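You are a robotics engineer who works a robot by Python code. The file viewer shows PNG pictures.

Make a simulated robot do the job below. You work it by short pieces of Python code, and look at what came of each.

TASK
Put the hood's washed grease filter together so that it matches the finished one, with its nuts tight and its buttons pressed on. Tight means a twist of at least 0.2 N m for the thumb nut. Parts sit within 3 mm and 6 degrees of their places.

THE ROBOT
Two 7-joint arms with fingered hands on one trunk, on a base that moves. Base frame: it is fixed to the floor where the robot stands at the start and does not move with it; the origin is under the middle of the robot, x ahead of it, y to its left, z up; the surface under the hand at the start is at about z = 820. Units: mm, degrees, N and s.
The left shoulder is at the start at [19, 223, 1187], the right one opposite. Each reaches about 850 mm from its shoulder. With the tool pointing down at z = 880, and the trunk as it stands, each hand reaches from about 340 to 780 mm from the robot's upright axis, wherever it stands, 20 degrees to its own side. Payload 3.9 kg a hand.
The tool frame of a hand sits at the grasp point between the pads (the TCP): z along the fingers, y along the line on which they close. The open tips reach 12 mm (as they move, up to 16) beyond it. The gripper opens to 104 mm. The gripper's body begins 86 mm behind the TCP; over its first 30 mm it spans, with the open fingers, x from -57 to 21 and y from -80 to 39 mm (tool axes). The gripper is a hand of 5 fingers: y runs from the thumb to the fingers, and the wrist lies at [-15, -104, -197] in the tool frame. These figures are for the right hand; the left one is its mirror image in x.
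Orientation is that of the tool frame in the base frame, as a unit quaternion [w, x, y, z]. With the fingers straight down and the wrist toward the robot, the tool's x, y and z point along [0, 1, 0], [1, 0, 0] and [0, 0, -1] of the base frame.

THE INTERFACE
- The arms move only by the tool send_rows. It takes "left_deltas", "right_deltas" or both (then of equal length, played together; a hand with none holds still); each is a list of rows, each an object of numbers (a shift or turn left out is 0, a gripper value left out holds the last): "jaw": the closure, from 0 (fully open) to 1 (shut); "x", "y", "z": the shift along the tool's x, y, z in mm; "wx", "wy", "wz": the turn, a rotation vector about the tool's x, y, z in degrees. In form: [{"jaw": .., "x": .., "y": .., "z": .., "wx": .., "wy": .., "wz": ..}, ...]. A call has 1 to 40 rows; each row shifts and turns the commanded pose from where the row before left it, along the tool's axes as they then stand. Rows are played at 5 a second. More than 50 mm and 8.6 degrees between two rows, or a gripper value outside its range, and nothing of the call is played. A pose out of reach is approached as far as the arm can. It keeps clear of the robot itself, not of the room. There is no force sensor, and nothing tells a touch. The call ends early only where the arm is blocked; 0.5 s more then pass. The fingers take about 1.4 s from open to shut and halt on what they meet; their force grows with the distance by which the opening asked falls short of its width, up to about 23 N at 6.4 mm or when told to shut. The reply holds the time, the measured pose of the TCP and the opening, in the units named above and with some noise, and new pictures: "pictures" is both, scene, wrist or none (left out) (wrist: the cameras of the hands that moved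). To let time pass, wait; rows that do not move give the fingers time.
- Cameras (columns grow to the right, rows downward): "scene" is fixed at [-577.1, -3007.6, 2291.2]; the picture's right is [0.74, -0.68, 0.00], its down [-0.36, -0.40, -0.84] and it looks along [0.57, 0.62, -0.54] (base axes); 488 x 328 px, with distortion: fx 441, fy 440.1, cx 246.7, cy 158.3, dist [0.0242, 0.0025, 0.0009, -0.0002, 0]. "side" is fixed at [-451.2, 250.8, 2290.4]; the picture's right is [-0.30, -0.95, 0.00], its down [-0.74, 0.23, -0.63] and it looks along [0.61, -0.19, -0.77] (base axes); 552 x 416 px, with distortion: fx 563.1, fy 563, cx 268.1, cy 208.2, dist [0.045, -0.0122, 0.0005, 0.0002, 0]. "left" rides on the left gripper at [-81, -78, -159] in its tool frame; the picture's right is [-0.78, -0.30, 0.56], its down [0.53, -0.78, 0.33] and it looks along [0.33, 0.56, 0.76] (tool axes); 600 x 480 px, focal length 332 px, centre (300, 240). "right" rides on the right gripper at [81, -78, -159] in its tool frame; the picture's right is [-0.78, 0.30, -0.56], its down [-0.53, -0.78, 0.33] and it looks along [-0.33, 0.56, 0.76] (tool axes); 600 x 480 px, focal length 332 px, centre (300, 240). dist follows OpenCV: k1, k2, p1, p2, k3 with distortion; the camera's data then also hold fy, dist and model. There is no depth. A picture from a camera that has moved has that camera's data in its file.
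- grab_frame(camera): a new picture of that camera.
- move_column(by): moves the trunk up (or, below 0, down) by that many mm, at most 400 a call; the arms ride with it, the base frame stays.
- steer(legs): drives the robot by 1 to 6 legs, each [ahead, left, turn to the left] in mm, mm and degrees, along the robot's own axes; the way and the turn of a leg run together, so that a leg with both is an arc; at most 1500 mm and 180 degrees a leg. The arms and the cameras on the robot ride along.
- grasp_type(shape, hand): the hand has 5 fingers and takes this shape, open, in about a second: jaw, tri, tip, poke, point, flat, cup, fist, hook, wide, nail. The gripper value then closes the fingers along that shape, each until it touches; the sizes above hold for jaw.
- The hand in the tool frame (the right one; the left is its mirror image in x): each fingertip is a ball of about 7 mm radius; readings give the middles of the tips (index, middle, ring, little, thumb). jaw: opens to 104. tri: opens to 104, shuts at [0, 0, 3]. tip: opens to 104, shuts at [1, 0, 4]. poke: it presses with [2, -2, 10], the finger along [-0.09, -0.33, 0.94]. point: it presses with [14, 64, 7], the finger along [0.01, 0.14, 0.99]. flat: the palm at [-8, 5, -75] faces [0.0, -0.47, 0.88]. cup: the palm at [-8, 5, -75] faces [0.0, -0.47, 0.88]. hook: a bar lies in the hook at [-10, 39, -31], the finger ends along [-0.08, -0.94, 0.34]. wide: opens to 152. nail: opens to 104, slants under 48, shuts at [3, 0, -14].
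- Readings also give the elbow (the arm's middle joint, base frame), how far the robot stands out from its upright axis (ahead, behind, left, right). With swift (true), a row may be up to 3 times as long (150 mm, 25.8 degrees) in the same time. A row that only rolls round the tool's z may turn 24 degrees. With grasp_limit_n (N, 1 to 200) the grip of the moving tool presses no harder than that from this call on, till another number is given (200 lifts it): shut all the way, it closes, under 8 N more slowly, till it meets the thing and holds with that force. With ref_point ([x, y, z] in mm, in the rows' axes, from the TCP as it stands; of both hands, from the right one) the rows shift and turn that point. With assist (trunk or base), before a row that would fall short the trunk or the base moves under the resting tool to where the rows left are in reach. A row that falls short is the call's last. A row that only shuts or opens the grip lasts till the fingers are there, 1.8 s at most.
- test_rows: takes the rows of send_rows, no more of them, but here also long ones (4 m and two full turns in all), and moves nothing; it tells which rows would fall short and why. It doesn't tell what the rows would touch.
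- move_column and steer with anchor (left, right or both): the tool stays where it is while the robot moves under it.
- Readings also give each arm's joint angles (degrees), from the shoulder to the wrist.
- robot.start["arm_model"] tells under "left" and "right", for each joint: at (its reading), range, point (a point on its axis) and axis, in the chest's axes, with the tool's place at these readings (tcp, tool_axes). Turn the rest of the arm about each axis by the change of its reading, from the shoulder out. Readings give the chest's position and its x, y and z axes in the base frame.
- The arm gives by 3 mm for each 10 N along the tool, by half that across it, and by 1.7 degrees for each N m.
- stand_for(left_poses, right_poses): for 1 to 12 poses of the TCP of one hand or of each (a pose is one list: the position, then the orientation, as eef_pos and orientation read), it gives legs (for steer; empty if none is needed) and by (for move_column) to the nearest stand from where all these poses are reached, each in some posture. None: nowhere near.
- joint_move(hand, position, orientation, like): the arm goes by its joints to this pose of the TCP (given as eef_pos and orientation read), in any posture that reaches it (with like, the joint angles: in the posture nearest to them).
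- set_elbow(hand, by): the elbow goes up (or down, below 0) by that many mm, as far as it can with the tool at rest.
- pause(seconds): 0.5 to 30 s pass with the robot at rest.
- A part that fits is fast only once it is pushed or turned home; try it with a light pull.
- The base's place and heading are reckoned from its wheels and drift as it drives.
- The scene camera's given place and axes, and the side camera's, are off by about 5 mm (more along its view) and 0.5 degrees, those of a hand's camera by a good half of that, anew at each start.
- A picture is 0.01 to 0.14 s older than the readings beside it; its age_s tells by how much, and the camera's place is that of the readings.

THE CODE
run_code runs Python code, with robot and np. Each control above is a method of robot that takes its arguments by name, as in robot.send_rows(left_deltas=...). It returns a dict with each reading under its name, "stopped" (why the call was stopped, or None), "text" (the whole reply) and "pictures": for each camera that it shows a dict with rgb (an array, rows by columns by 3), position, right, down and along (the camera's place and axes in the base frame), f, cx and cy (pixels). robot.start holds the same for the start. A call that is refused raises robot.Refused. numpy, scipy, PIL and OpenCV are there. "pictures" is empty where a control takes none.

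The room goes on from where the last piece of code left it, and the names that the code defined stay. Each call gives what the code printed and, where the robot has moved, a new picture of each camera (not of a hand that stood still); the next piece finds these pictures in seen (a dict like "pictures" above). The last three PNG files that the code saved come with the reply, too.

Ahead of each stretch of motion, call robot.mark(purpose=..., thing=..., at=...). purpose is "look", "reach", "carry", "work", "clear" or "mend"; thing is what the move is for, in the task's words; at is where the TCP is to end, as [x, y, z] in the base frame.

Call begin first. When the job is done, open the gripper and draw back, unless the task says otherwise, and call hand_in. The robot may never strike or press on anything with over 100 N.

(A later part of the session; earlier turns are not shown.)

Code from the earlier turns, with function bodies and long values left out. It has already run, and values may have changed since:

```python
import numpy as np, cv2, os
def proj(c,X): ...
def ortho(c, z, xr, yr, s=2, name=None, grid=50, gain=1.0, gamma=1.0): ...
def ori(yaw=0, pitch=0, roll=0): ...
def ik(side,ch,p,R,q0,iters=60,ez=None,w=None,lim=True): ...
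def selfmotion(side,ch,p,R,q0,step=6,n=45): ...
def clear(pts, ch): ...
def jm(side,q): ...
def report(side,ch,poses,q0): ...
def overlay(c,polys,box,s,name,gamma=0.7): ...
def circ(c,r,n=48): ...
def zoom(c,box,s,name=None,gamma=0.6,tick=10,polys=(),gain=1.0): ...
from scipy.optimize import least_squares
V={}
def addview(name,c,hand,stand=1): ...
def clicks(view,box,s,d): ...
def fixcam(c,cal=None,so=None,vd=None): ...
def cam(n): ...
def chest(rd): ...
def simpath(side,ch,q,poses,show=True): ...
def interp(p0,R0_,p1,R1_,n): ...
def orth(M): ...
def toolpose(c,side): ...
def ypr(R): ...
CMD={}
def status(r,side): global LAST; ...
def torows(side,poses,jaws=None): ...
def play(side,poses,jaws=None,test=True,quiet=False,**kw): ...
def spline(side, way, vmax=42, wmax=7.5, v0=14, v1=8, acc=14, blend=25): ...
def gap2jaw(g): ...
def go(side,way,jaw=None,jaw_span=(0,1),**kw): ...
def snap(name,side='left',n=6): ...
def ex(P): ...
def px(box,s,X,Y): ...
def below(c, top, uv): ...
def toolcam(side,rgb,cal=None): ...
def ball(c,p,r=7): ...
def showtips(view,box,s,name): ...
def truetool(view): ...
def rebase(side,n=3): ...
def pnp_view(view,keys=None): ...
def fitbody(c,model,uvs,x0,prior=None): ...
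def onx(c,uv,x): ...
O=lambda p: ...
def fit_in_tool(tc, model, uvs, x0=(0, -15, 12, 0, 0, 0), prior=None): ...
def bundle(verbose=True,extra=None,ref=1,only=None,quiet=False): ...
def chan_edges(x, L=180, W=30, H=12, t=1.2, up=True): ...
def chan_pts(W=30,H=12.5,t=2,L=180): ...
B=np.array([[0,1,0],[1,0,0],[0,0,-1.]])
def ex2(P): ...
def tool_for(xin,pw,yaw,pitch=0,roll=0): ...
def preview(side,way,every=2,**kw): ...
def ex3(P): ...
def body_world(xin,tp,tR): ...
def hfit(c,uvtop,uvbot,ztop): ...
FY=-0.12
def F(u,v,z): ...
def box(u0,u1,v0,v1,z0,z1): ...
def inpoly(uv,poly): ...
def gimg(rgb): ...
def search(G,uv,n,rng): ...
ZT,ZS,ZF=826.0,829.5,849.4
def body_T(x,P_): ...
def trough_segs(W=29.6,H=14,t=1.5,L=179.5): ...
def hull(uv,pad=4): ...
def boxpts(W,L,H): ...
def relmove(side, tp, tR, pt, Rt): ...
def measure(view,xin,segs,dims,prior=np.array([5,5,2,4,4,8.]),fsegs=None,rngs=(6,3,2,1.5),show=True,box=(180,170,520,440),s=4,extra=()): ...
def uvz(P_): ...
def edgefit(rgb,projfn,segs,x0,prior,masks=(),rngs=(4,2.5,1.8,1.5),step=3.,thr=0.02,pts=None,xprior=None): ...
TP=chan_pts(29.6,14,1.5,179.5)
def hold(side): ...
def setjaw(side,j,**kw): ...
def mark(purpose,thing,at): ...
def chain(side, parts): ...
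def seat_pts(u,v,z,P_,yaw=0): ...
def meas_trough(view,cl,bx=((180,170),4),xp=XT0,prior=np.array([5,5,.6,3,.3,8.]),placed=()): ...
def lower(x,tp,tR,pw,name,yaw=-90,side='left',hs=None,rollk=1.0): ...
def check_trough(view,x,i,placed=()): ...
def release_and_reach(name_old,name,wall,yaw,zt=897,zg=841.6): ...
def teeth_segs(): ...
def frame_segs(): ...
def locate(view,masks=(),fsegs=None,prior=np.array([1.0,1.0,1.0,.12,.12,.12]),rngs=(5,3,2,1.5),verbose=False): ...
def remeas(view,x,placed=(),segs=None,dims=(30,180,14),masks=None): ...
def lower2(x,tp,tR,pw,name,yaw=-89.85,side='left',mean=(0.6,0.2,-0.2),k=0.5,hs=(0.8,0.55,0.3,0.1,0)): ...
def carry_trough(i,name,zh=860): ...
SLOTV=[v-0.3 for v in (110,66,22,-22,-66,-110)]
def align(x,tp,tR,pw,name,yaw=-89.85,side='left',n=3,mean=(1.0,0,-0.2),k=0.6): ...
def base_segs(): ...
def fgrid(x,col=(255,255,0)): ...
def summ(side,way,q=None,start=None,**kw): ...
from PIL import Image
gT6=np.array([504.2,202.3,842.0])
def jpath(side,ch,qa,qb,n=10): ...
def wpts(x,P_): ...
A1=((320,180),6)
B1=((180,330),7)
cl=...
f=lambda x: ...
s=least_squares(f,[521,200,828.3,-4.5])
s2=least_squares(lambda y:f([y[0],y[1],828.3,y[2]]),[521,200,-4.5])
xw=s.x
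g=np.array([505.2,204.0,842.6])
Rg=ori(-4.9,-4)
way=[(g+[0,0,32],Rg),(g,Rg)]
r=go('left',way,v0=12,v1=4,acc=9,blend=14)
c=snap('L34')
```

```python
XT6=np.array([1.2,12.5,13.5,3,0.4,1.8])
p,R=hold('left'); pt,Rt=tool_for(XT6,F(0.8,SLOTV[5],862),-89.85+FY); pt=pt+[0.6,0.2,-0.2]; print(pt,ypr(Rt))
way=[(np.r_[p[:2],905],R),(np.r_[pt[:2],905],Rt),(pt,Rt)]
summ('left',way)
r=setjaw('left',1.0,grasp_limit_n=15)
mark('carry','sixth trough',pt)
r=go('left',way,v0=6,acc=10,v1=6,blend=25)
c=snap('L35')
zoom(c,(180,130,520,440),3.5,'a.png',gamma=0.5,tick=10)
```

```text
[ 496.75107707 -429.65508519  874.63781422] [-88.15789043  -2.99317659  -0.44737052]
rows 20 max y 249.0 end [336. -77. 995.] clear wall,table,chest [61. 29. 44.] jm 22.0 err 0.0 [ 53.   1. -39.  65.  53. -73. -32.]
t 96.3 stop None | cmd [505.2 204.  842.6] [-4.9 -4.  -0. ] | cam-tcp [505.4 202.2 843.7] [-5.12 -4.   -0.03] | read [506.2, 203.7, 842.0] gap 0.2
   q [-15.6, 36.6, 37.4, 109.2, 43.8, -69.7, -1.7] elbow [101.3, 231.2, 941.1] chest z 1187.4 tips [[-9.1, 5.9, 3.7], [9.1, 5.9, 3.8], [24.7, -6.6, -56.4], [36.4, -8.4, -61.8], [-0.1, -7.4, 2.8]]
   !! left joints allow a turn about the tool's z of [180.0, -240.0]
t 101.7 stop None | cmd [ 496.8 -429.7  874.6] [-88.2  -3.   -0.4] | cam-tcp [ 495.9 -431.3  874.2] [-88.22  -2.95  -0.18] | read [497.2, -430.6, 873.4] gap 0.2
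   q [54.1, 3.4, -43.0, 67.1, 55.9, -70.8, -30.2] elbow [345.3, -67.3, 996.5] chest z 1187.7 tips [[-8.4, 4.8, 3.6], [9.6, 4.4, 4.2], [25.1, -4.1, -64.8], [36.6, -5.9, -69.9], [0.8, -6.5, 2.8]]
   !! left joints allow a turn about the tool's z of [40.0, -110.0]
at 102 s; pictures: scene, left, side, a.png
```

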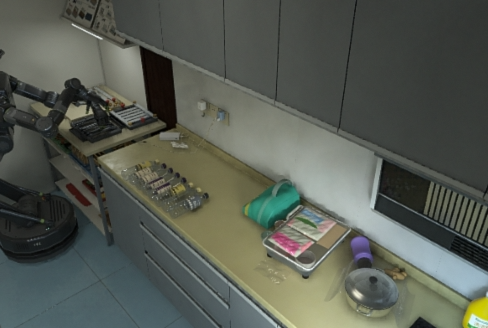

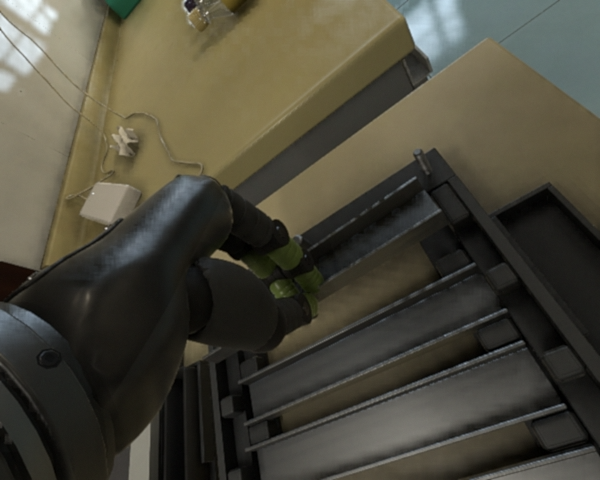

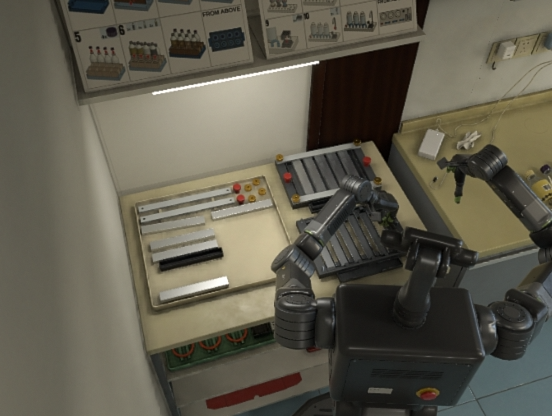

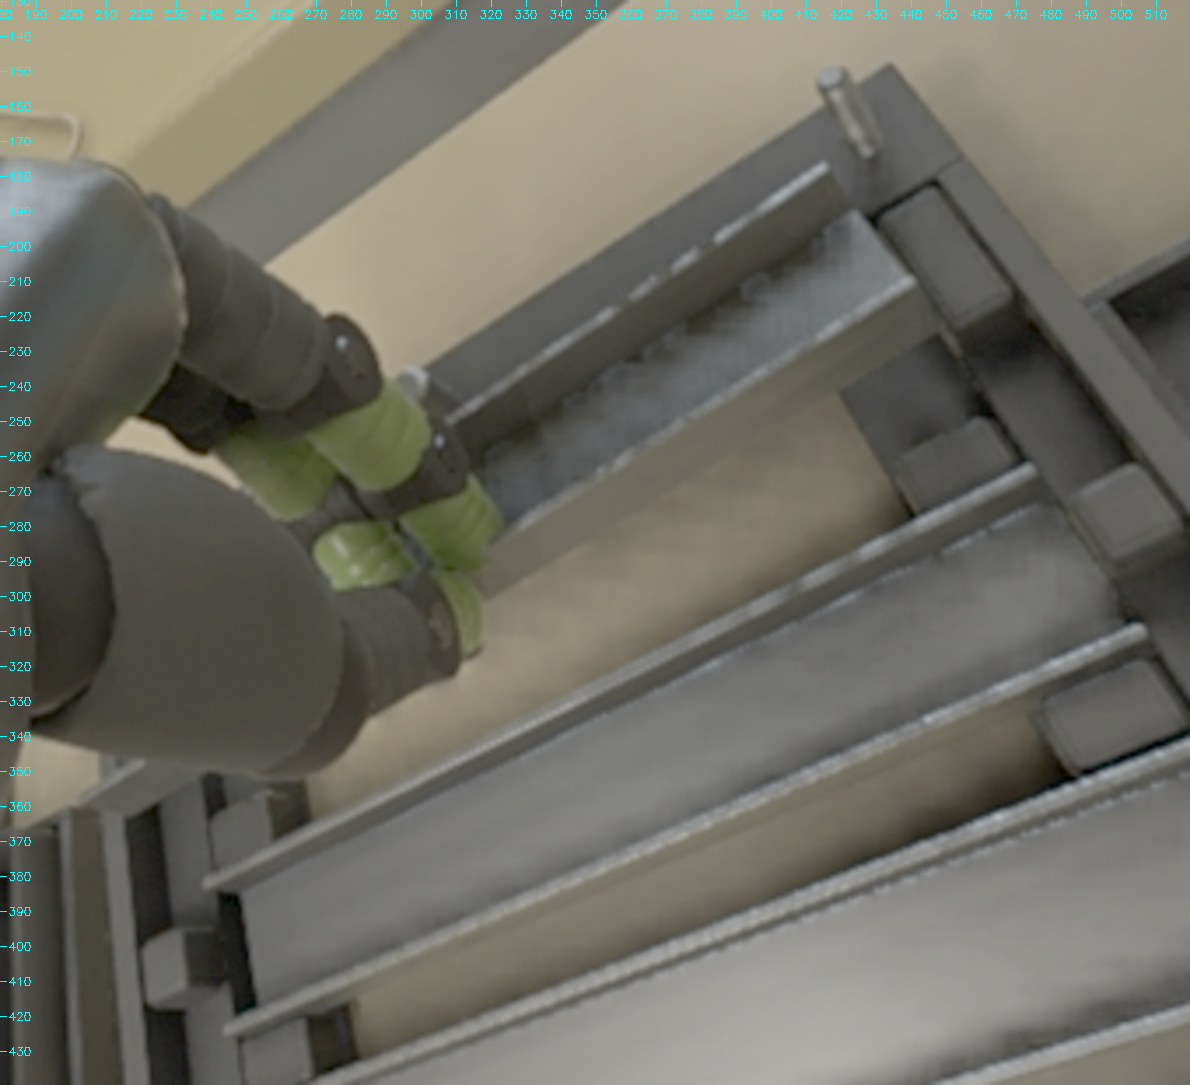

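```python
c=cam('L35')
zoom(c,(390,160,470,250),10,'a.png',gamma=0.45,tick=10)
zoom(c,(185,330,255,400),12,'b.png',gamma=0.45,tick=10)
```

```text
at 102 s; pictures: a.png, b.png
```

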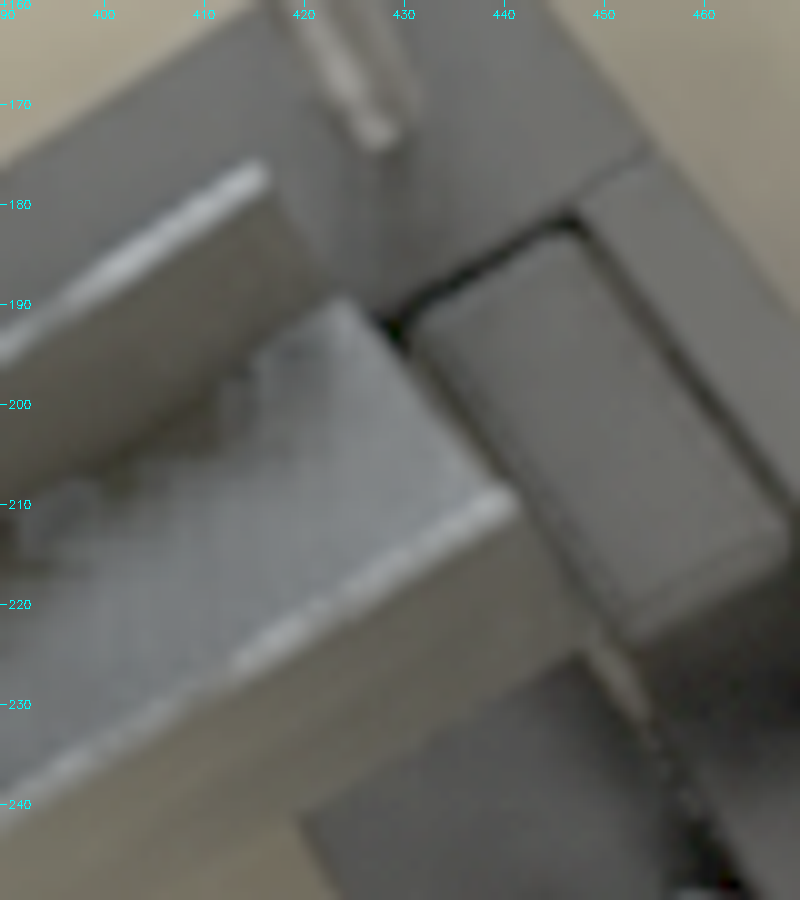

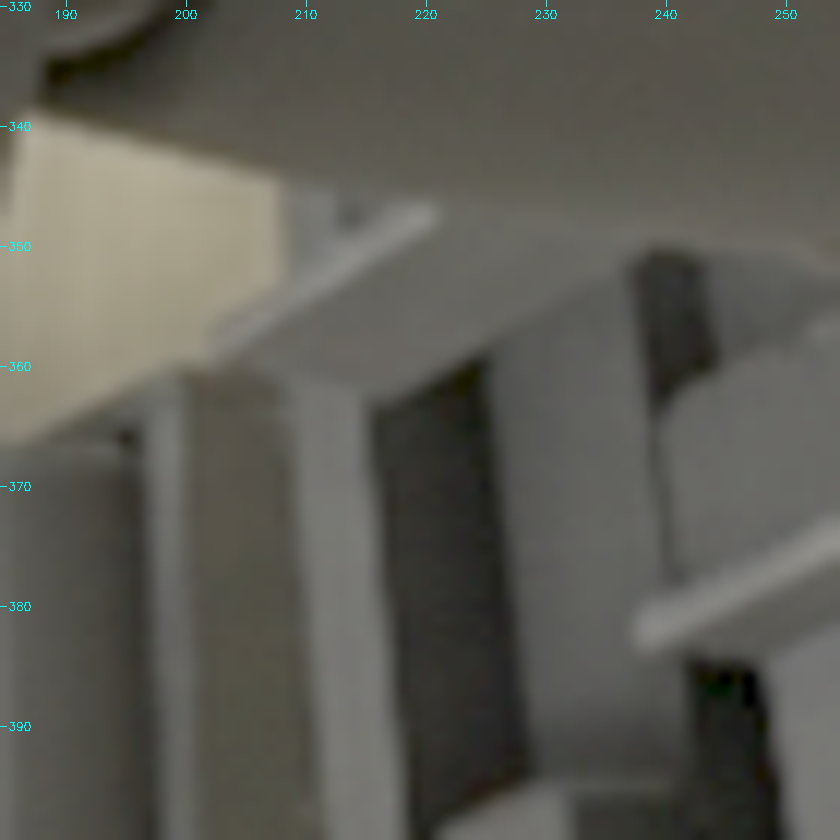

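```python
A1=((390,160),10); B1=((185,330),12)
cl={'RFo':px(*A1,256,160),'RFf':px(*A1,345,293),'RNo':px(*A1,520,508),'RNb':px(*A1,592,648),'LNo':px(*B1,212,358),'LNb':px(*B1,380,410)}
cl={k:tuple(v) for k,v in cl.items()}
x6,tp,tR=meas_trough('L35',{k:(v[0],v[1]) for k,v in cl.items()},bx=((0,0),1),xp=XT6,prior=np.array([5,5,1.5,4,.5,8.]),placed=(2,3,4))
```

```text
in hand [ 0.76 11.6  14.1   7.71 -0.03 -0.59] [(30, -0.42), (24, -0.15), (23, -0.5), (31, -0.01), (33, 0.67), (9, 0.39), (2, -0.45), (3, -0.53), [0.2, -0.1, -0.1, 0.1, 0.4, -0.3, 0.8, -1.4, -0.2, 0.2, 1.3, -0.5]]
cam [-0.06  1.11 -0.45 -0.17 -0.12 -0.1 ] ('edges', 9, 'rms', np.float64(0.16)) 
 tool [ 495.9 -430.6  874.2] [-88.43  -2.98  -0.25] cmd-true [0.9 0.9 0.5]
body [ 4.0000e-02 -1.1016e+02  8.6068e+02] [-87.88   4.73  -0.27]
near end gap line [[-90.21, -98.97, 862.32], [-89.06, -128.45, 859.88]]
at 102 s; pictures: a.png
```

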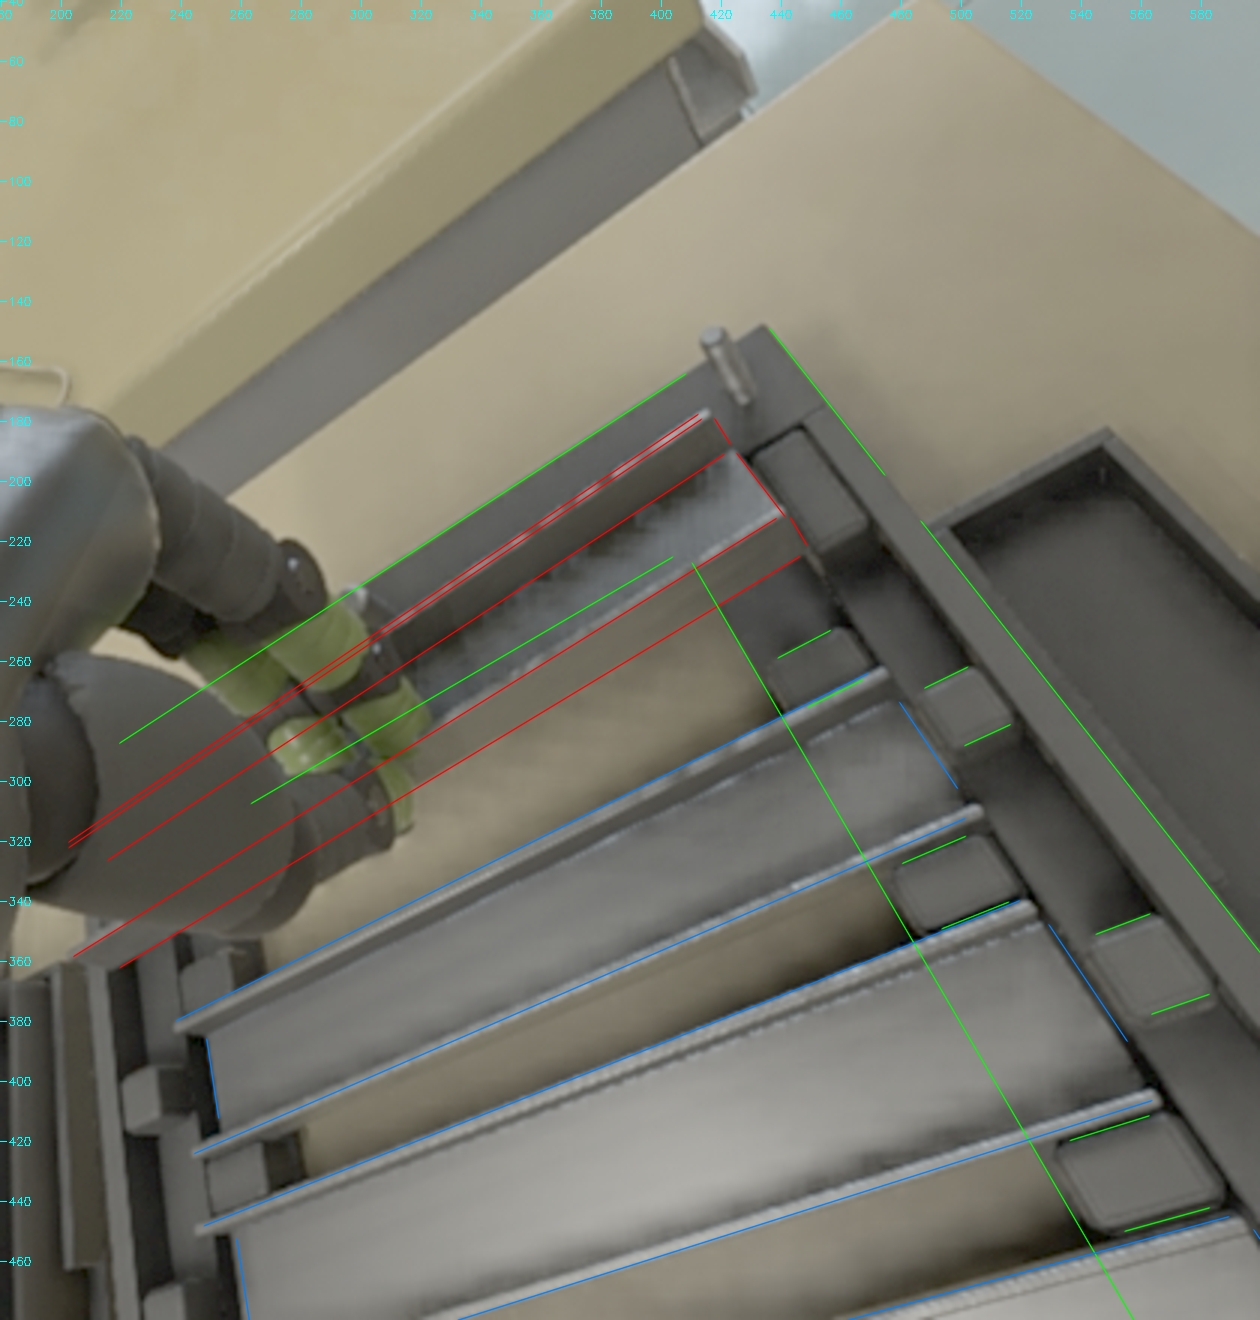

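```python
def bodyway(x,tp,tR,L,pitch=0,yaw=-89.85,side='left',mean=(1.0,0,-0.2),k=0.5):
    out=[]
    for u,v,z,roll in L:
        pt,Rt=tool_for(x,F(u,v,z),yaw+FY,pitch,roll); p,R=relmove(side,tp,tR,pt,Rt)
        out.append((p+k*(np.array(mean)-(CMD[side][0]-tp)),R))
    return out
v=SLOTV[5]
ps=bodyway(x6,tp,tR,[(1.5,v,859,2),(2.5,v,854,4.5),(2.5,v,847,5),(2.2,v,842.5,5),(0.6,v,842,5),(-0.7,v,841.5,4.6),(-0.7,v,838.5,2.6),(-0.6,v,836,0.8),(-0.3,v,835,0)],pitch=2)
for p,R in ps: print(p.round(1),ypr(R).round(1))
mark('carry','sixth trough',ps[-1][0])
r=play('left',ps)
c=snap('L36')
x6b,tp,tR=remeas('L36',x6,placed=(2,3,4))
zoom(c,(180,130,520,440),3.5,'a.png',gamma=0.5,tick=10)
```

```text
[ 498.2 -429.6  872. ] [-90.6  -5.7   1.8]
[ 498.7 -429.6  866.9] [-90.9  -5.7   4.4]
[ 498.6 -429.6  859.9] [-91.   -5.7   4.9]
[ 498.3 -429.6  855.4] [-91.   -5.7   4.9]
[ 496.7 -429.6  854.9] [-91.   -5.7   4.9]
[ 495.5 -429.6  854.4] [-90.9  -5.7   4.5]
[ 495.9 -429.6  851.5] [-90.6  -5.7   2.4]
[ 496.4 -429.6  849. ] [-90.4  -5.7   0.6]
[ 496.9 -429.6  848. ] [-90.3  -5.7  -0.2]
t 103.9 stop None | cmd [ 496.9 -429.6  848. ] [-90.3  -5.7  -0.2] | cam-tcp [ 496.7 -429.1  847.5] [-90.14  -5.5    0.1 ] | read [496.1, -430.6, 846.3] gap 0.2
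   q [51.4, 3.7, -42.4, 65.0, 58.0, -66.7, -36.4] elbow [338.5, -64.0, 986.1] chest z 1187.7 tips [[-8.4, 4.8, 3.6], [9.6, 4.4, 4.2], [25.1, -4.1, -64.8], [36.6, -5.9, -69.9], [0.8, -6.5, 2.8]]
   !! left joints allow a turn about the tool's z of [40.0, -100.0]
in-hand change [-0.24  0.61 -0.04 -0.54 -0.01  0.56]
cam [-2.66 -3.98 -0.66  0.72 -0.54 -0.96] ('edges', 9, 'rms', np.float64(0.38)) 
 tool [ 496.7 -429.9  849.8] [-90.65  -4.33   0.47] cmd-true [ 0.2  0.3 -1.8]
body [ 3.0000e-01 -1.1040e+02  8.3672e+02] [-90.56   2.84   0.43]
at 104 s; pictures: scene, left, side, a.png
```

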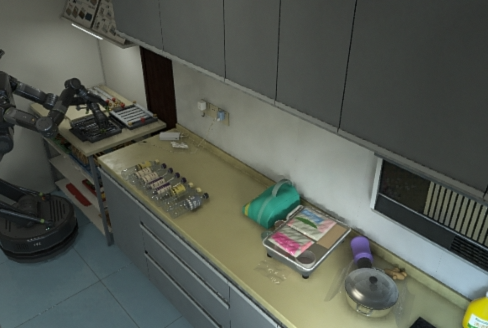

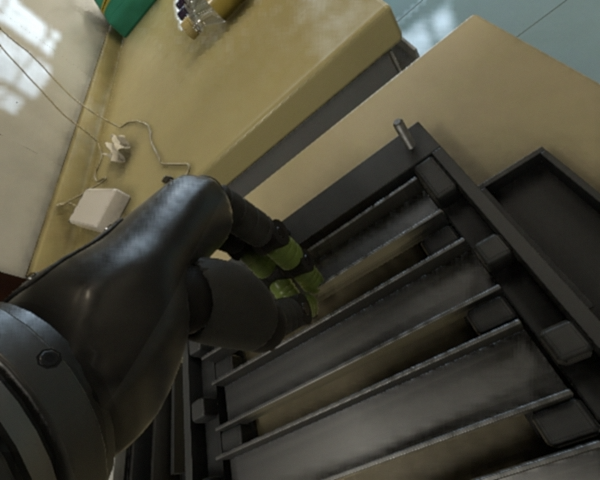

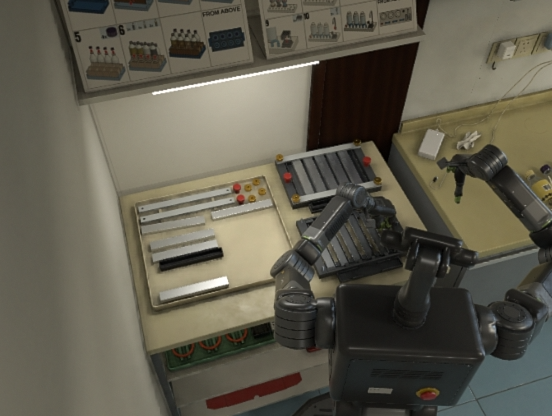

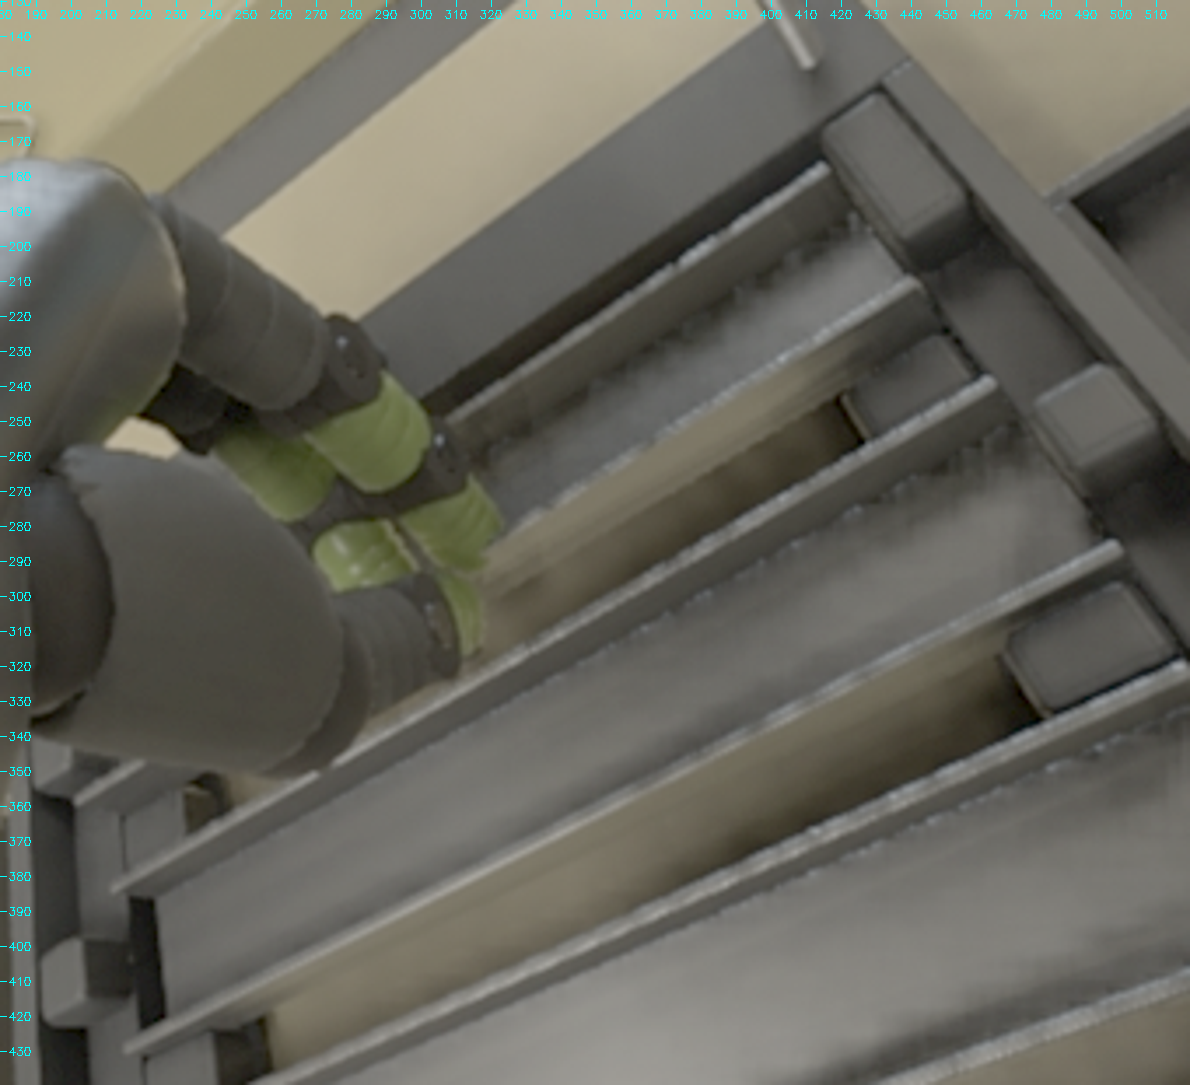

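```python
for n in V:
    c=cam(n); uv=proj(c,[[424,150,842],[424,0,842],[424,-100,842]]); 
    print(n,np.round(c['position']),uv.round().tolist())
```

```text
L0 [ 481.  132. 1288.] [[561.0, 451.0], [755.0, 391.0], [931.0, 337.0]]
R0 [ 459. -144. 1245.] [[-504.0, 242.0], [-177.0, 352.0], [-25.0, 403.0]]
L1 [ 494. -229. 1289.] [[343.0, 694.0], [441.0, 605.0], [514.0, 539.0]]
R1 [ 379. -480. 1244.] [[-19867.0, -1360.0], [-2070.0, 150.0], [-1005.0, 240.0]]
L2 [ 572. -101. 1099.] [[283.0, 795.0], [537.0, 801.0], [826.0, 809.0]]
L3 [ 580. -103. 1019.] [[168.0, 1056.0], [567.0, 1198.0], [1255.0, 1442.0]]
L4 [ 579. -103. 1016.] [[164.0, 1061.0], [566.0, 1210.0], [1274.0, 1472.0]]
L5 [ 578. -106. 1005.] [[128.0, 1130.0], [567.0, 1356.0], [1497.0, 1837.0]]
L6 [ 588. -105. 1015.] [[162.0, 1119.0], [594.0, 1325.0], [1440.0, 1729.0]]
L7 [ 586. -107. 1007.] [[131.0, 1117.0], [560.0, 1354.0], [1467.0, 1855.0]]
L8 [ 569. -108. 1001.] [[86.0, 1149.0], [535.0, 1449.0], [1679.0, 2211.0]]
L9 [ 570. -107. 1002.] [[95.0, 1141.0], [542.0, 1432.0], [1661.0, 2159.0]]
L10 [ 555. -122. 1060.] [[197.0, 882.0], [479.0, 929.0], [849.0, 990.0]]
L11 [ 405. -166. 1044.] [[-23775.0, -55651.0], [842.0, 1205.0], [578.0, 593.0]]
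L12 [ 413. -151. 1030.] [[-1680.0, -3587.0], [1046.0, 1366.0], [612.0, 577.0]]
L13 [ 413. -150. 1004.] [[-672.0, -1745.0], [1362.0, 1946.0], [629.0, 617.0]]
L14 [ 521. -101. 1003.] [[122.0, 874.0], [444.0, 910.0], [942.0, 967.0]]
L15 [ 413. -194. 1034.] [[-817.0, -1965.0], [1709.0, 2513.0], [739.0, 793.0]]
L16 [ 418. -194. 1010.] [[-546.0, -1350.0], [3016.0, 4510.0], [797.0, 859.0]]
L17 [ 415. -192. 1003.] [[-398.0, -1138.0], [5483.0, 8742.0], [827.0, 919.0]]
L18 [ 472. -103. 1002.] [[128.0, 696.0], [373.0, 652.0], [685.0, 597.0]]
L19 [ 417. -239. 1031.] [[-482.0, -1292.0], [11368.0, 18692.0], [1005.0, 1215.0]]
L20 [ 421. -234. 1028.] [[-507.0, -1119.0], [55351.0, 80393.0], [1071.0, 1185.0]]
L21 [ 421. -237. 1009.] [[-392.0, -948.0], [-4385.0, -6756.0], [1229.0, 1409.0]]
L22 [ 423. -236. 1007.] [[-384.0, -930.0], [-3937.0, -6057.0], [1249.0, 1426.0]]
L23 [ 421. -102. 1003.] [[129.0, 567.0], [327.0, 489.0], [547.0, 403.0]]
L24 [ 417. -282. 1031.] [[-348.0, -1005.0], [-2415.0, -4346.0], [1607.0, 2157.0]]
L25 [ 410. -286. 1027.] [[-390.0, -1204.0], [-3650.0, -6964.0], [1423.0, 2001.0]]
L26 [ 410. -286. 1005.] [[-238.0, -952.0], [-1271.0, -2822.0], [2064.0, 3218.0]]
L27 [ 376.  -77. 1004.] [[153.0, 471.0], [336.0, 371.0], [525.0, 268.0]]
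L28 [ 416. -325. 1032.] [[-272.0, -911.0], [-1143.0, -2348.0], [3673.0, 5600.0]]
L29 [ 421. -321. 1026.] [[-302.0, -758.0], [-1043.0, -1777.0], [6846.0, 9075.0]]
L30 [ 419. -326. 1016.] [[-297.0, -760.0], [-956.0, -1673.0], [13410.0, 18245.0]]
L31 [ 420. -325. 1013.] [[-297.0, -763.0], [-947.0, -1668.0], [14602.0, 19997.0]]
L32 [ 419. -324. 1006.] [[-232.0, -691.0], [-724.0, -1399.0], [-14445.0, -21129.0]]
L33 [ 400.   64. 1047.] [[381.0, 440.0], [665.0, 295.0], [972.0, 139.0]]
L34 [ 404.  131. 1003.] [[474.0, 386.0], [951.0, 132.0], [1598.0, -212.0]]
L35 [ 413. -340. 1036.] [[-230.0, -852.0], [-887.0, -1949.0], [8546.0, 13815.0]]
L36 [ 416. -333. 1008.] [[-116.0, -580.0], [-422.0, -1047.0], [-2161.0, -3695.0]]
at 104 s; pictures: none, as the robot has not moved
```

```python
ims=[ortho(cam(n),842.3,(400,500),(60,320),4,None,grid=20,gamma=0.7) for n in ['L0','L33','L34']]
Image.fromarray(np.vstack(ims)).save('a.png')
zoom(cam('L23'),(200,300,600,480),3,'b.png',gamma=0.7,tick=20,polys=[(np.array([[424,y,842.3] for y in(-100,100)]),(255,0,0)),(np.array([[424,y,828.3] for y in(-100,100)]),(0,255,0))])
```

```text
at 104 s; pictures: a.png, b.png
```

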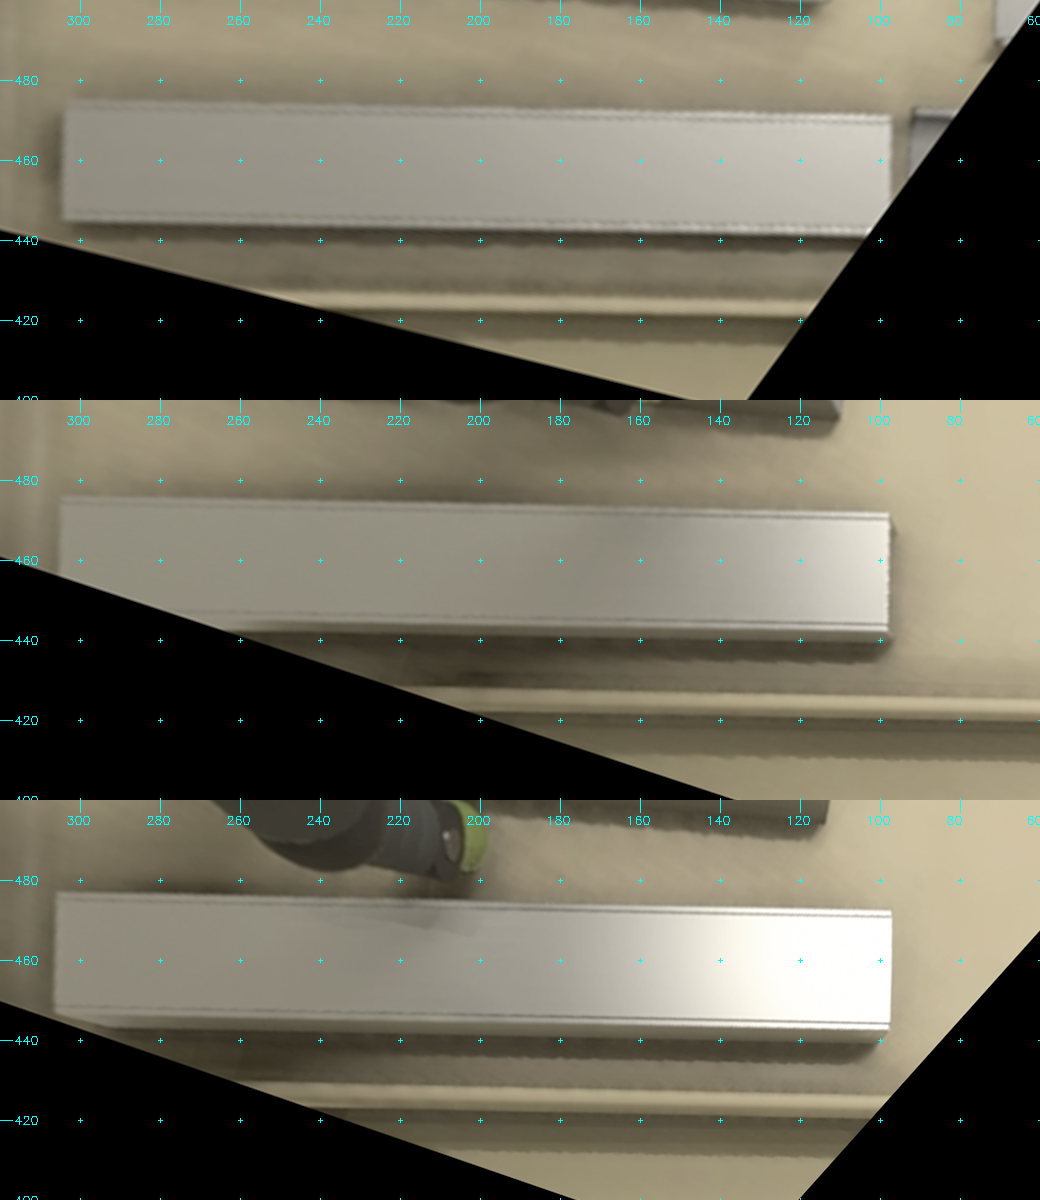

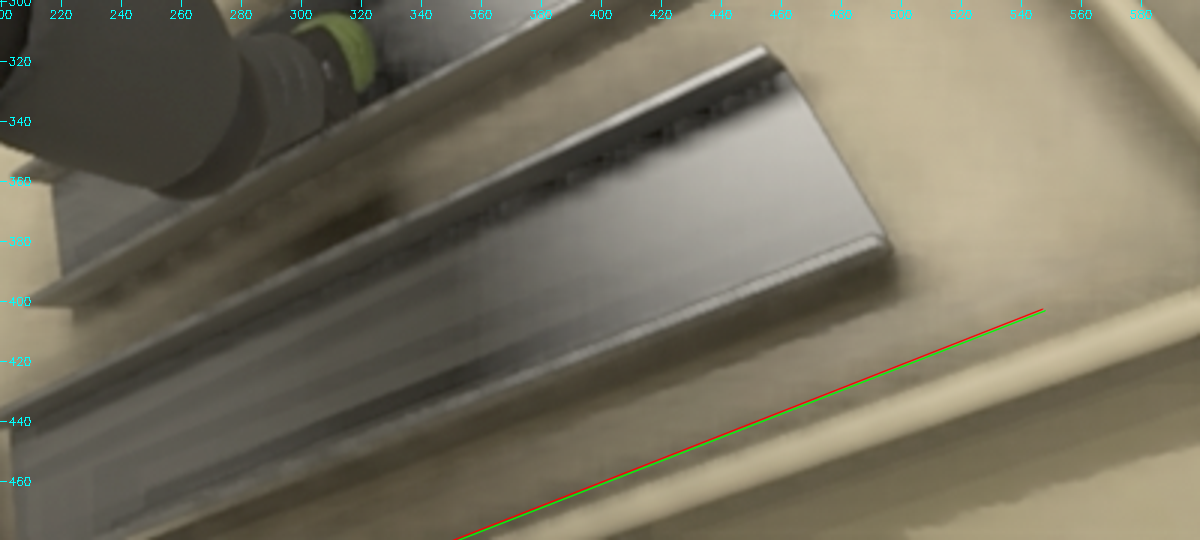

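```python
p,R=hold('left'); mark('clear','sixth trough',p+[0,-2,28])
ps=[(p+[0.4,-1.0,-1.0],R),(p+[0.4,-2,-1.0],R),(p+[0.4,-2,0],R),(p+[0.4,-2,6],R),(p+[0.4,-2,17],R),(p+[0.4,-2,30],R)]
js=[gap2jaw(12.5)]*6
r=play('left',ps,js)
c=snap('L37')
ms=[hull(proj(c,seat_pts(0.4,SLOTV[i],ZS,boxpts(30,180,14))),3) for i in range(6)]
tp,tR=locate('L37',ms)
zoom(cam('L37'),(180,130,560,480),3,'a.png',gamma=0.5,tick=20,polys=[(seat_pts(0.4,SLOTV[i],ZS,s_),(0,128,255)) for i in (3,4,5) for s_ in trough_segs()[0:1]+trough_segs()[3:4]+trough_segs()[5:7]])
```

```text
t 105.6 stop None | cmd [ 497.3 -431.6  878. ] [-90.3  -5.7  -0.2] | cam-tcp [ 497.4 -431.2  876.5] [-90.15  -5.46   0.1 ] | read [497.0, -432.4, 877.2] gap 12.3
   q [53.5, 3.9, -41.9, 67.5, 58.1, -69.8, -33.5] elbow [342.3, -63.2, 998.7] chest z 1187.7 tips [[-9.1, 13.3, 3.7], [9.1, 13.4, 3.9], [24.7, -6.7, -55.8], [37.1, -8.5, -63.0], [0.0, -14.7, 2.9]]
   !! left joints allow a turn about the tool's z of [40.0, -110.0]
cam [-2.98 -3.52 -1.74  0.42 -0.52 -0.45] ('edges', 9, 'rms', np.float64(0.53)) 
 tool [ 496.8 -431.8  879.6] [-90.42  -4.71   0.1 ] cmd-true [ 0.4  0.2 -1.6]
at 106 s; pictures: scene, left, side, a.png
```

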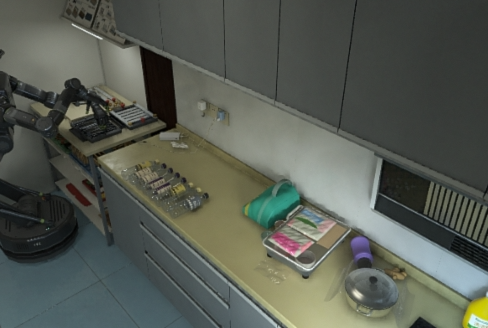

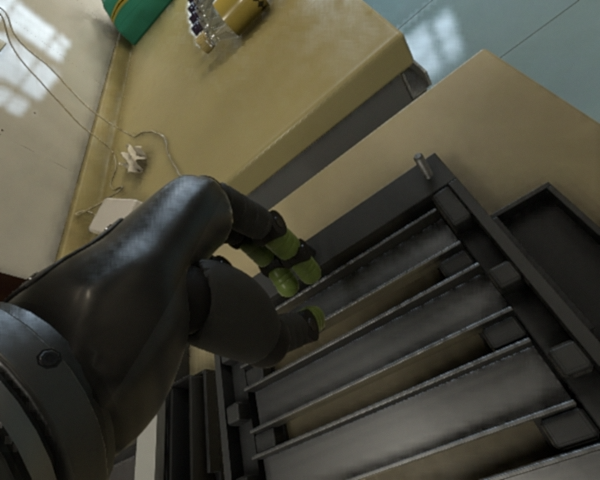

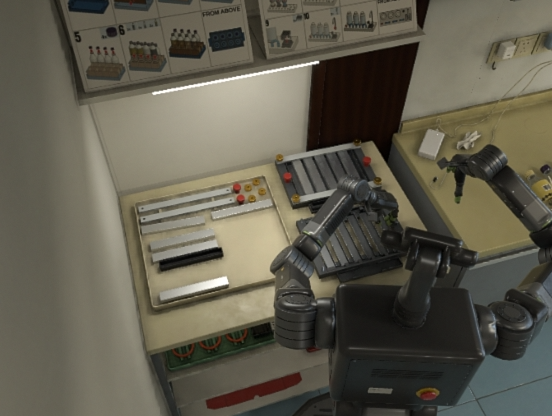

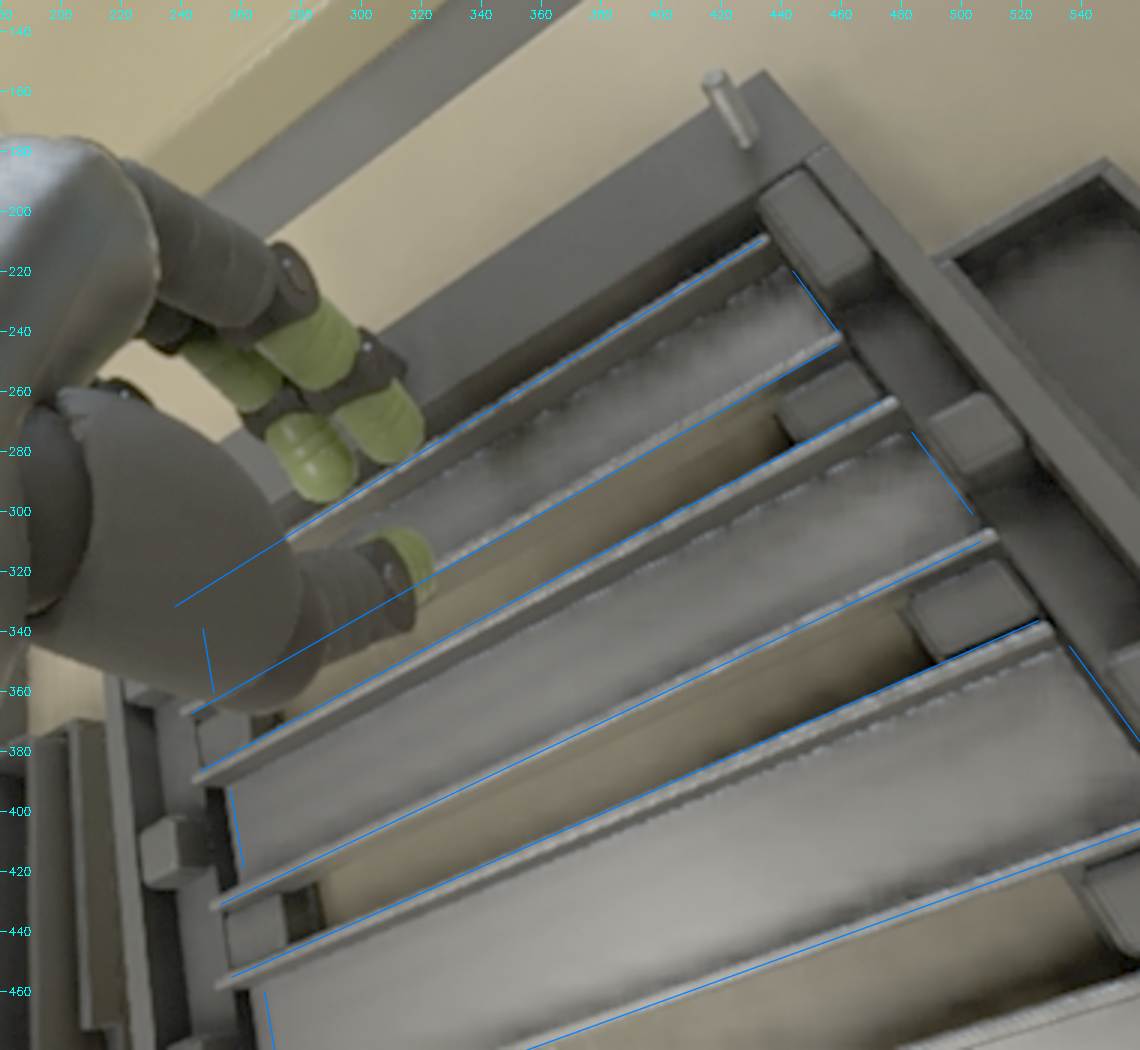

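```python
p,R=hold('left'); g=np.array([462.3,203.0,845.0]); Rg=ori(-1.1,0); mark('reach','first cap',g)
way=[(np.r_[p[:2],900],R),(np.r_[g[:2],895],Rg),(g+[0,0,17],Rg)]
summ('left',way)
preview('left',way,every=3)
```

```text
rows 19 max y 298.0 end [  68.  288. 1004.] clear wall,table,chest [12. 42. 53.] jm 17.0 err 0.0 [-34.  47.  41. 118.  48. -67.  16.]
[ 497. -431.  891.] -90.0 [ 55.   4. -41.  68.  59. -71. -33.] 0.0 [ 347.  -66. 1001.]
[ 491. -324.  899.] -75.0 [ 44.  19. -37.  94.  52. -76. -13.] 0.0 [331.  34. 967.]
[ 485. -202.  898.] -58.0 [ 31.  35. -27. 113.  49. -77.   3.] 0.0 [290. 137. 957.]
[478. -80. 897.] -41.0 [ 13.  50. -11. 124.  49. -74.  14.] 0.0 [229. 231. 982.]
[471.  42. 896.] -24.0 [-16.  58.  17. 127.  51. -68.  21.] 0.0 [ 153.  293. 1023.]
[464. 164. 895.] -7.0 [-32.  51.  40. 123.  51. -71.  18.] 0.0 [  87.  296. 1015.]
[462. 203. 862.] -1.0 [-34.  47.  41. 118.  48. -67.  16.] 0.0 [  68.  288. 1004.]
at 106 s; pictures: none, as the robot has not moved
```

```python
mid=np.array([478,-70,898.]); Rm=ori(-38,-2)
r=go('left',[(np.r_[p[:2],900],R),(mid,Rm)],jaw=gap2jaw(38),jaw_span=(0.25,0.9),v0=14,v1=12,acc=12,blend=18,quiet=True); print(r['left_elbow'])
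r=robot.set_elbow(hand='left',by=-50); status(r,'left')
way=[(np.r_[g[:2],895],Rg),(g+[0,0,17],Rg)]
q_,e_=summ('left',way)
```

```text
[230.1, 241.8, 989.8]
t 110.2 stop None | cmd [478. -70. 898.] [-38.  -2.   0.] | cam-tcp [475.9 -71.1 896.1] [-38.06  -2.1   -0.08] | read [477.4, -71.6, 896.5] gap 37.2
   q [9.7, 39.8, -2.6, 125.9, 42.7, -83.6, 8.6] elbow [214.0, 195.8, 939.5] chest z 1188.2 tips [[-8.9, 25.5, 4.5], [8.0, 25.9, 3.5], [24.7, -6.7, -55.8], [35.7, -8.0, -60.7], [0.0, -27.0, 2.6]]
rows 10 max y 257.0 end [ 76. 248. 953.] clear wall,table,chest [ 53.  71. 146.] jm 16.0 err 0.0 [-23.  38.  41. 118.  44. -76.   7.]
at 110 s; pictures: scene, left, side
```

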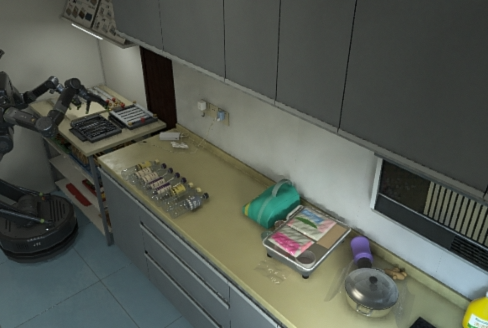

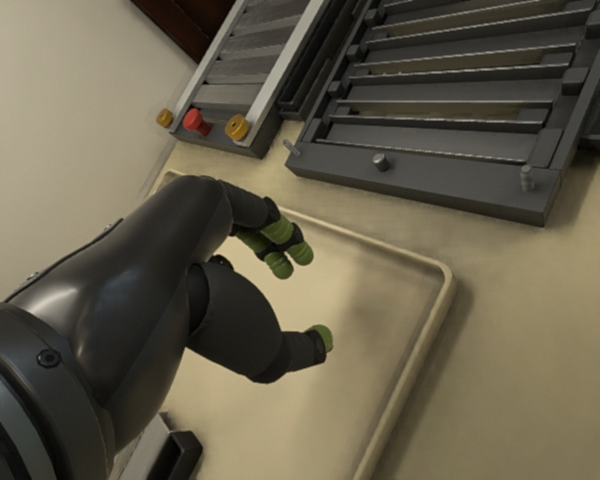

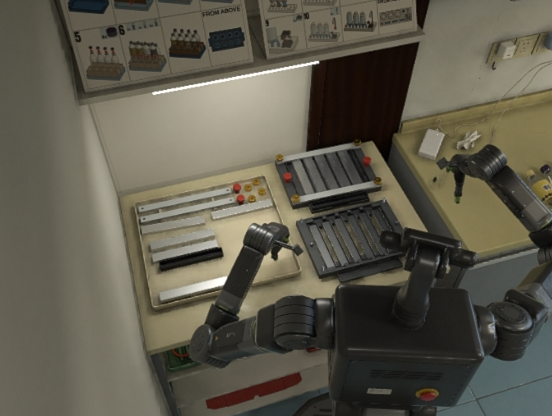

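```python
c38=snap('L38')
g=np.array([463.2,203.0,843.0]); mark('reach','first cap',g)
r=go('left',[(np.r_[g[:2],890],Rg),(g+[0,0,16],Rg)],v0=14,v1=6,acc=12,blend=18)
c=snap('L39')
zoom(c38,(140,0,600,240),2.6,'b.png',gamma=0.5,tick=20)
zoom(c,(180,130,560,440),3,'a.png',gamma=0.7,tick=20)
print(ortho(c,842.3,(410,510),(60,320),4,'c.png',grid=20,gamma=0.8).shape)
```

```text
t 113.3 stop None | cmd [463.2 203.  859. ] [-1.1  0.   0. ] | cam-tcp [463.6 200.8 858.1] [-0.91 -0.31  0.03] | read [464.7, 201.6, 857.9] gap 37.2
   q [-22.1, 36.9, 41.2, 117.9, 43.1, -76.0, 6.8] elbow [76.1, 244.0, 950.5] chest z 1188.4 tips [[-8.9, 25.5, 4.5], [8.0, 25.9, 3.5], [24.7, -6.7, -55.8], [35.7, -8.0, -60.7], [0.0, -27.0, 2.6]]
   !! left joints allow a turn about the tool's z of [200.0, -240.0]
(400, 1040, 3)
at 113 s; pictures: scene, left, side, b.png, a.png, c.png
```

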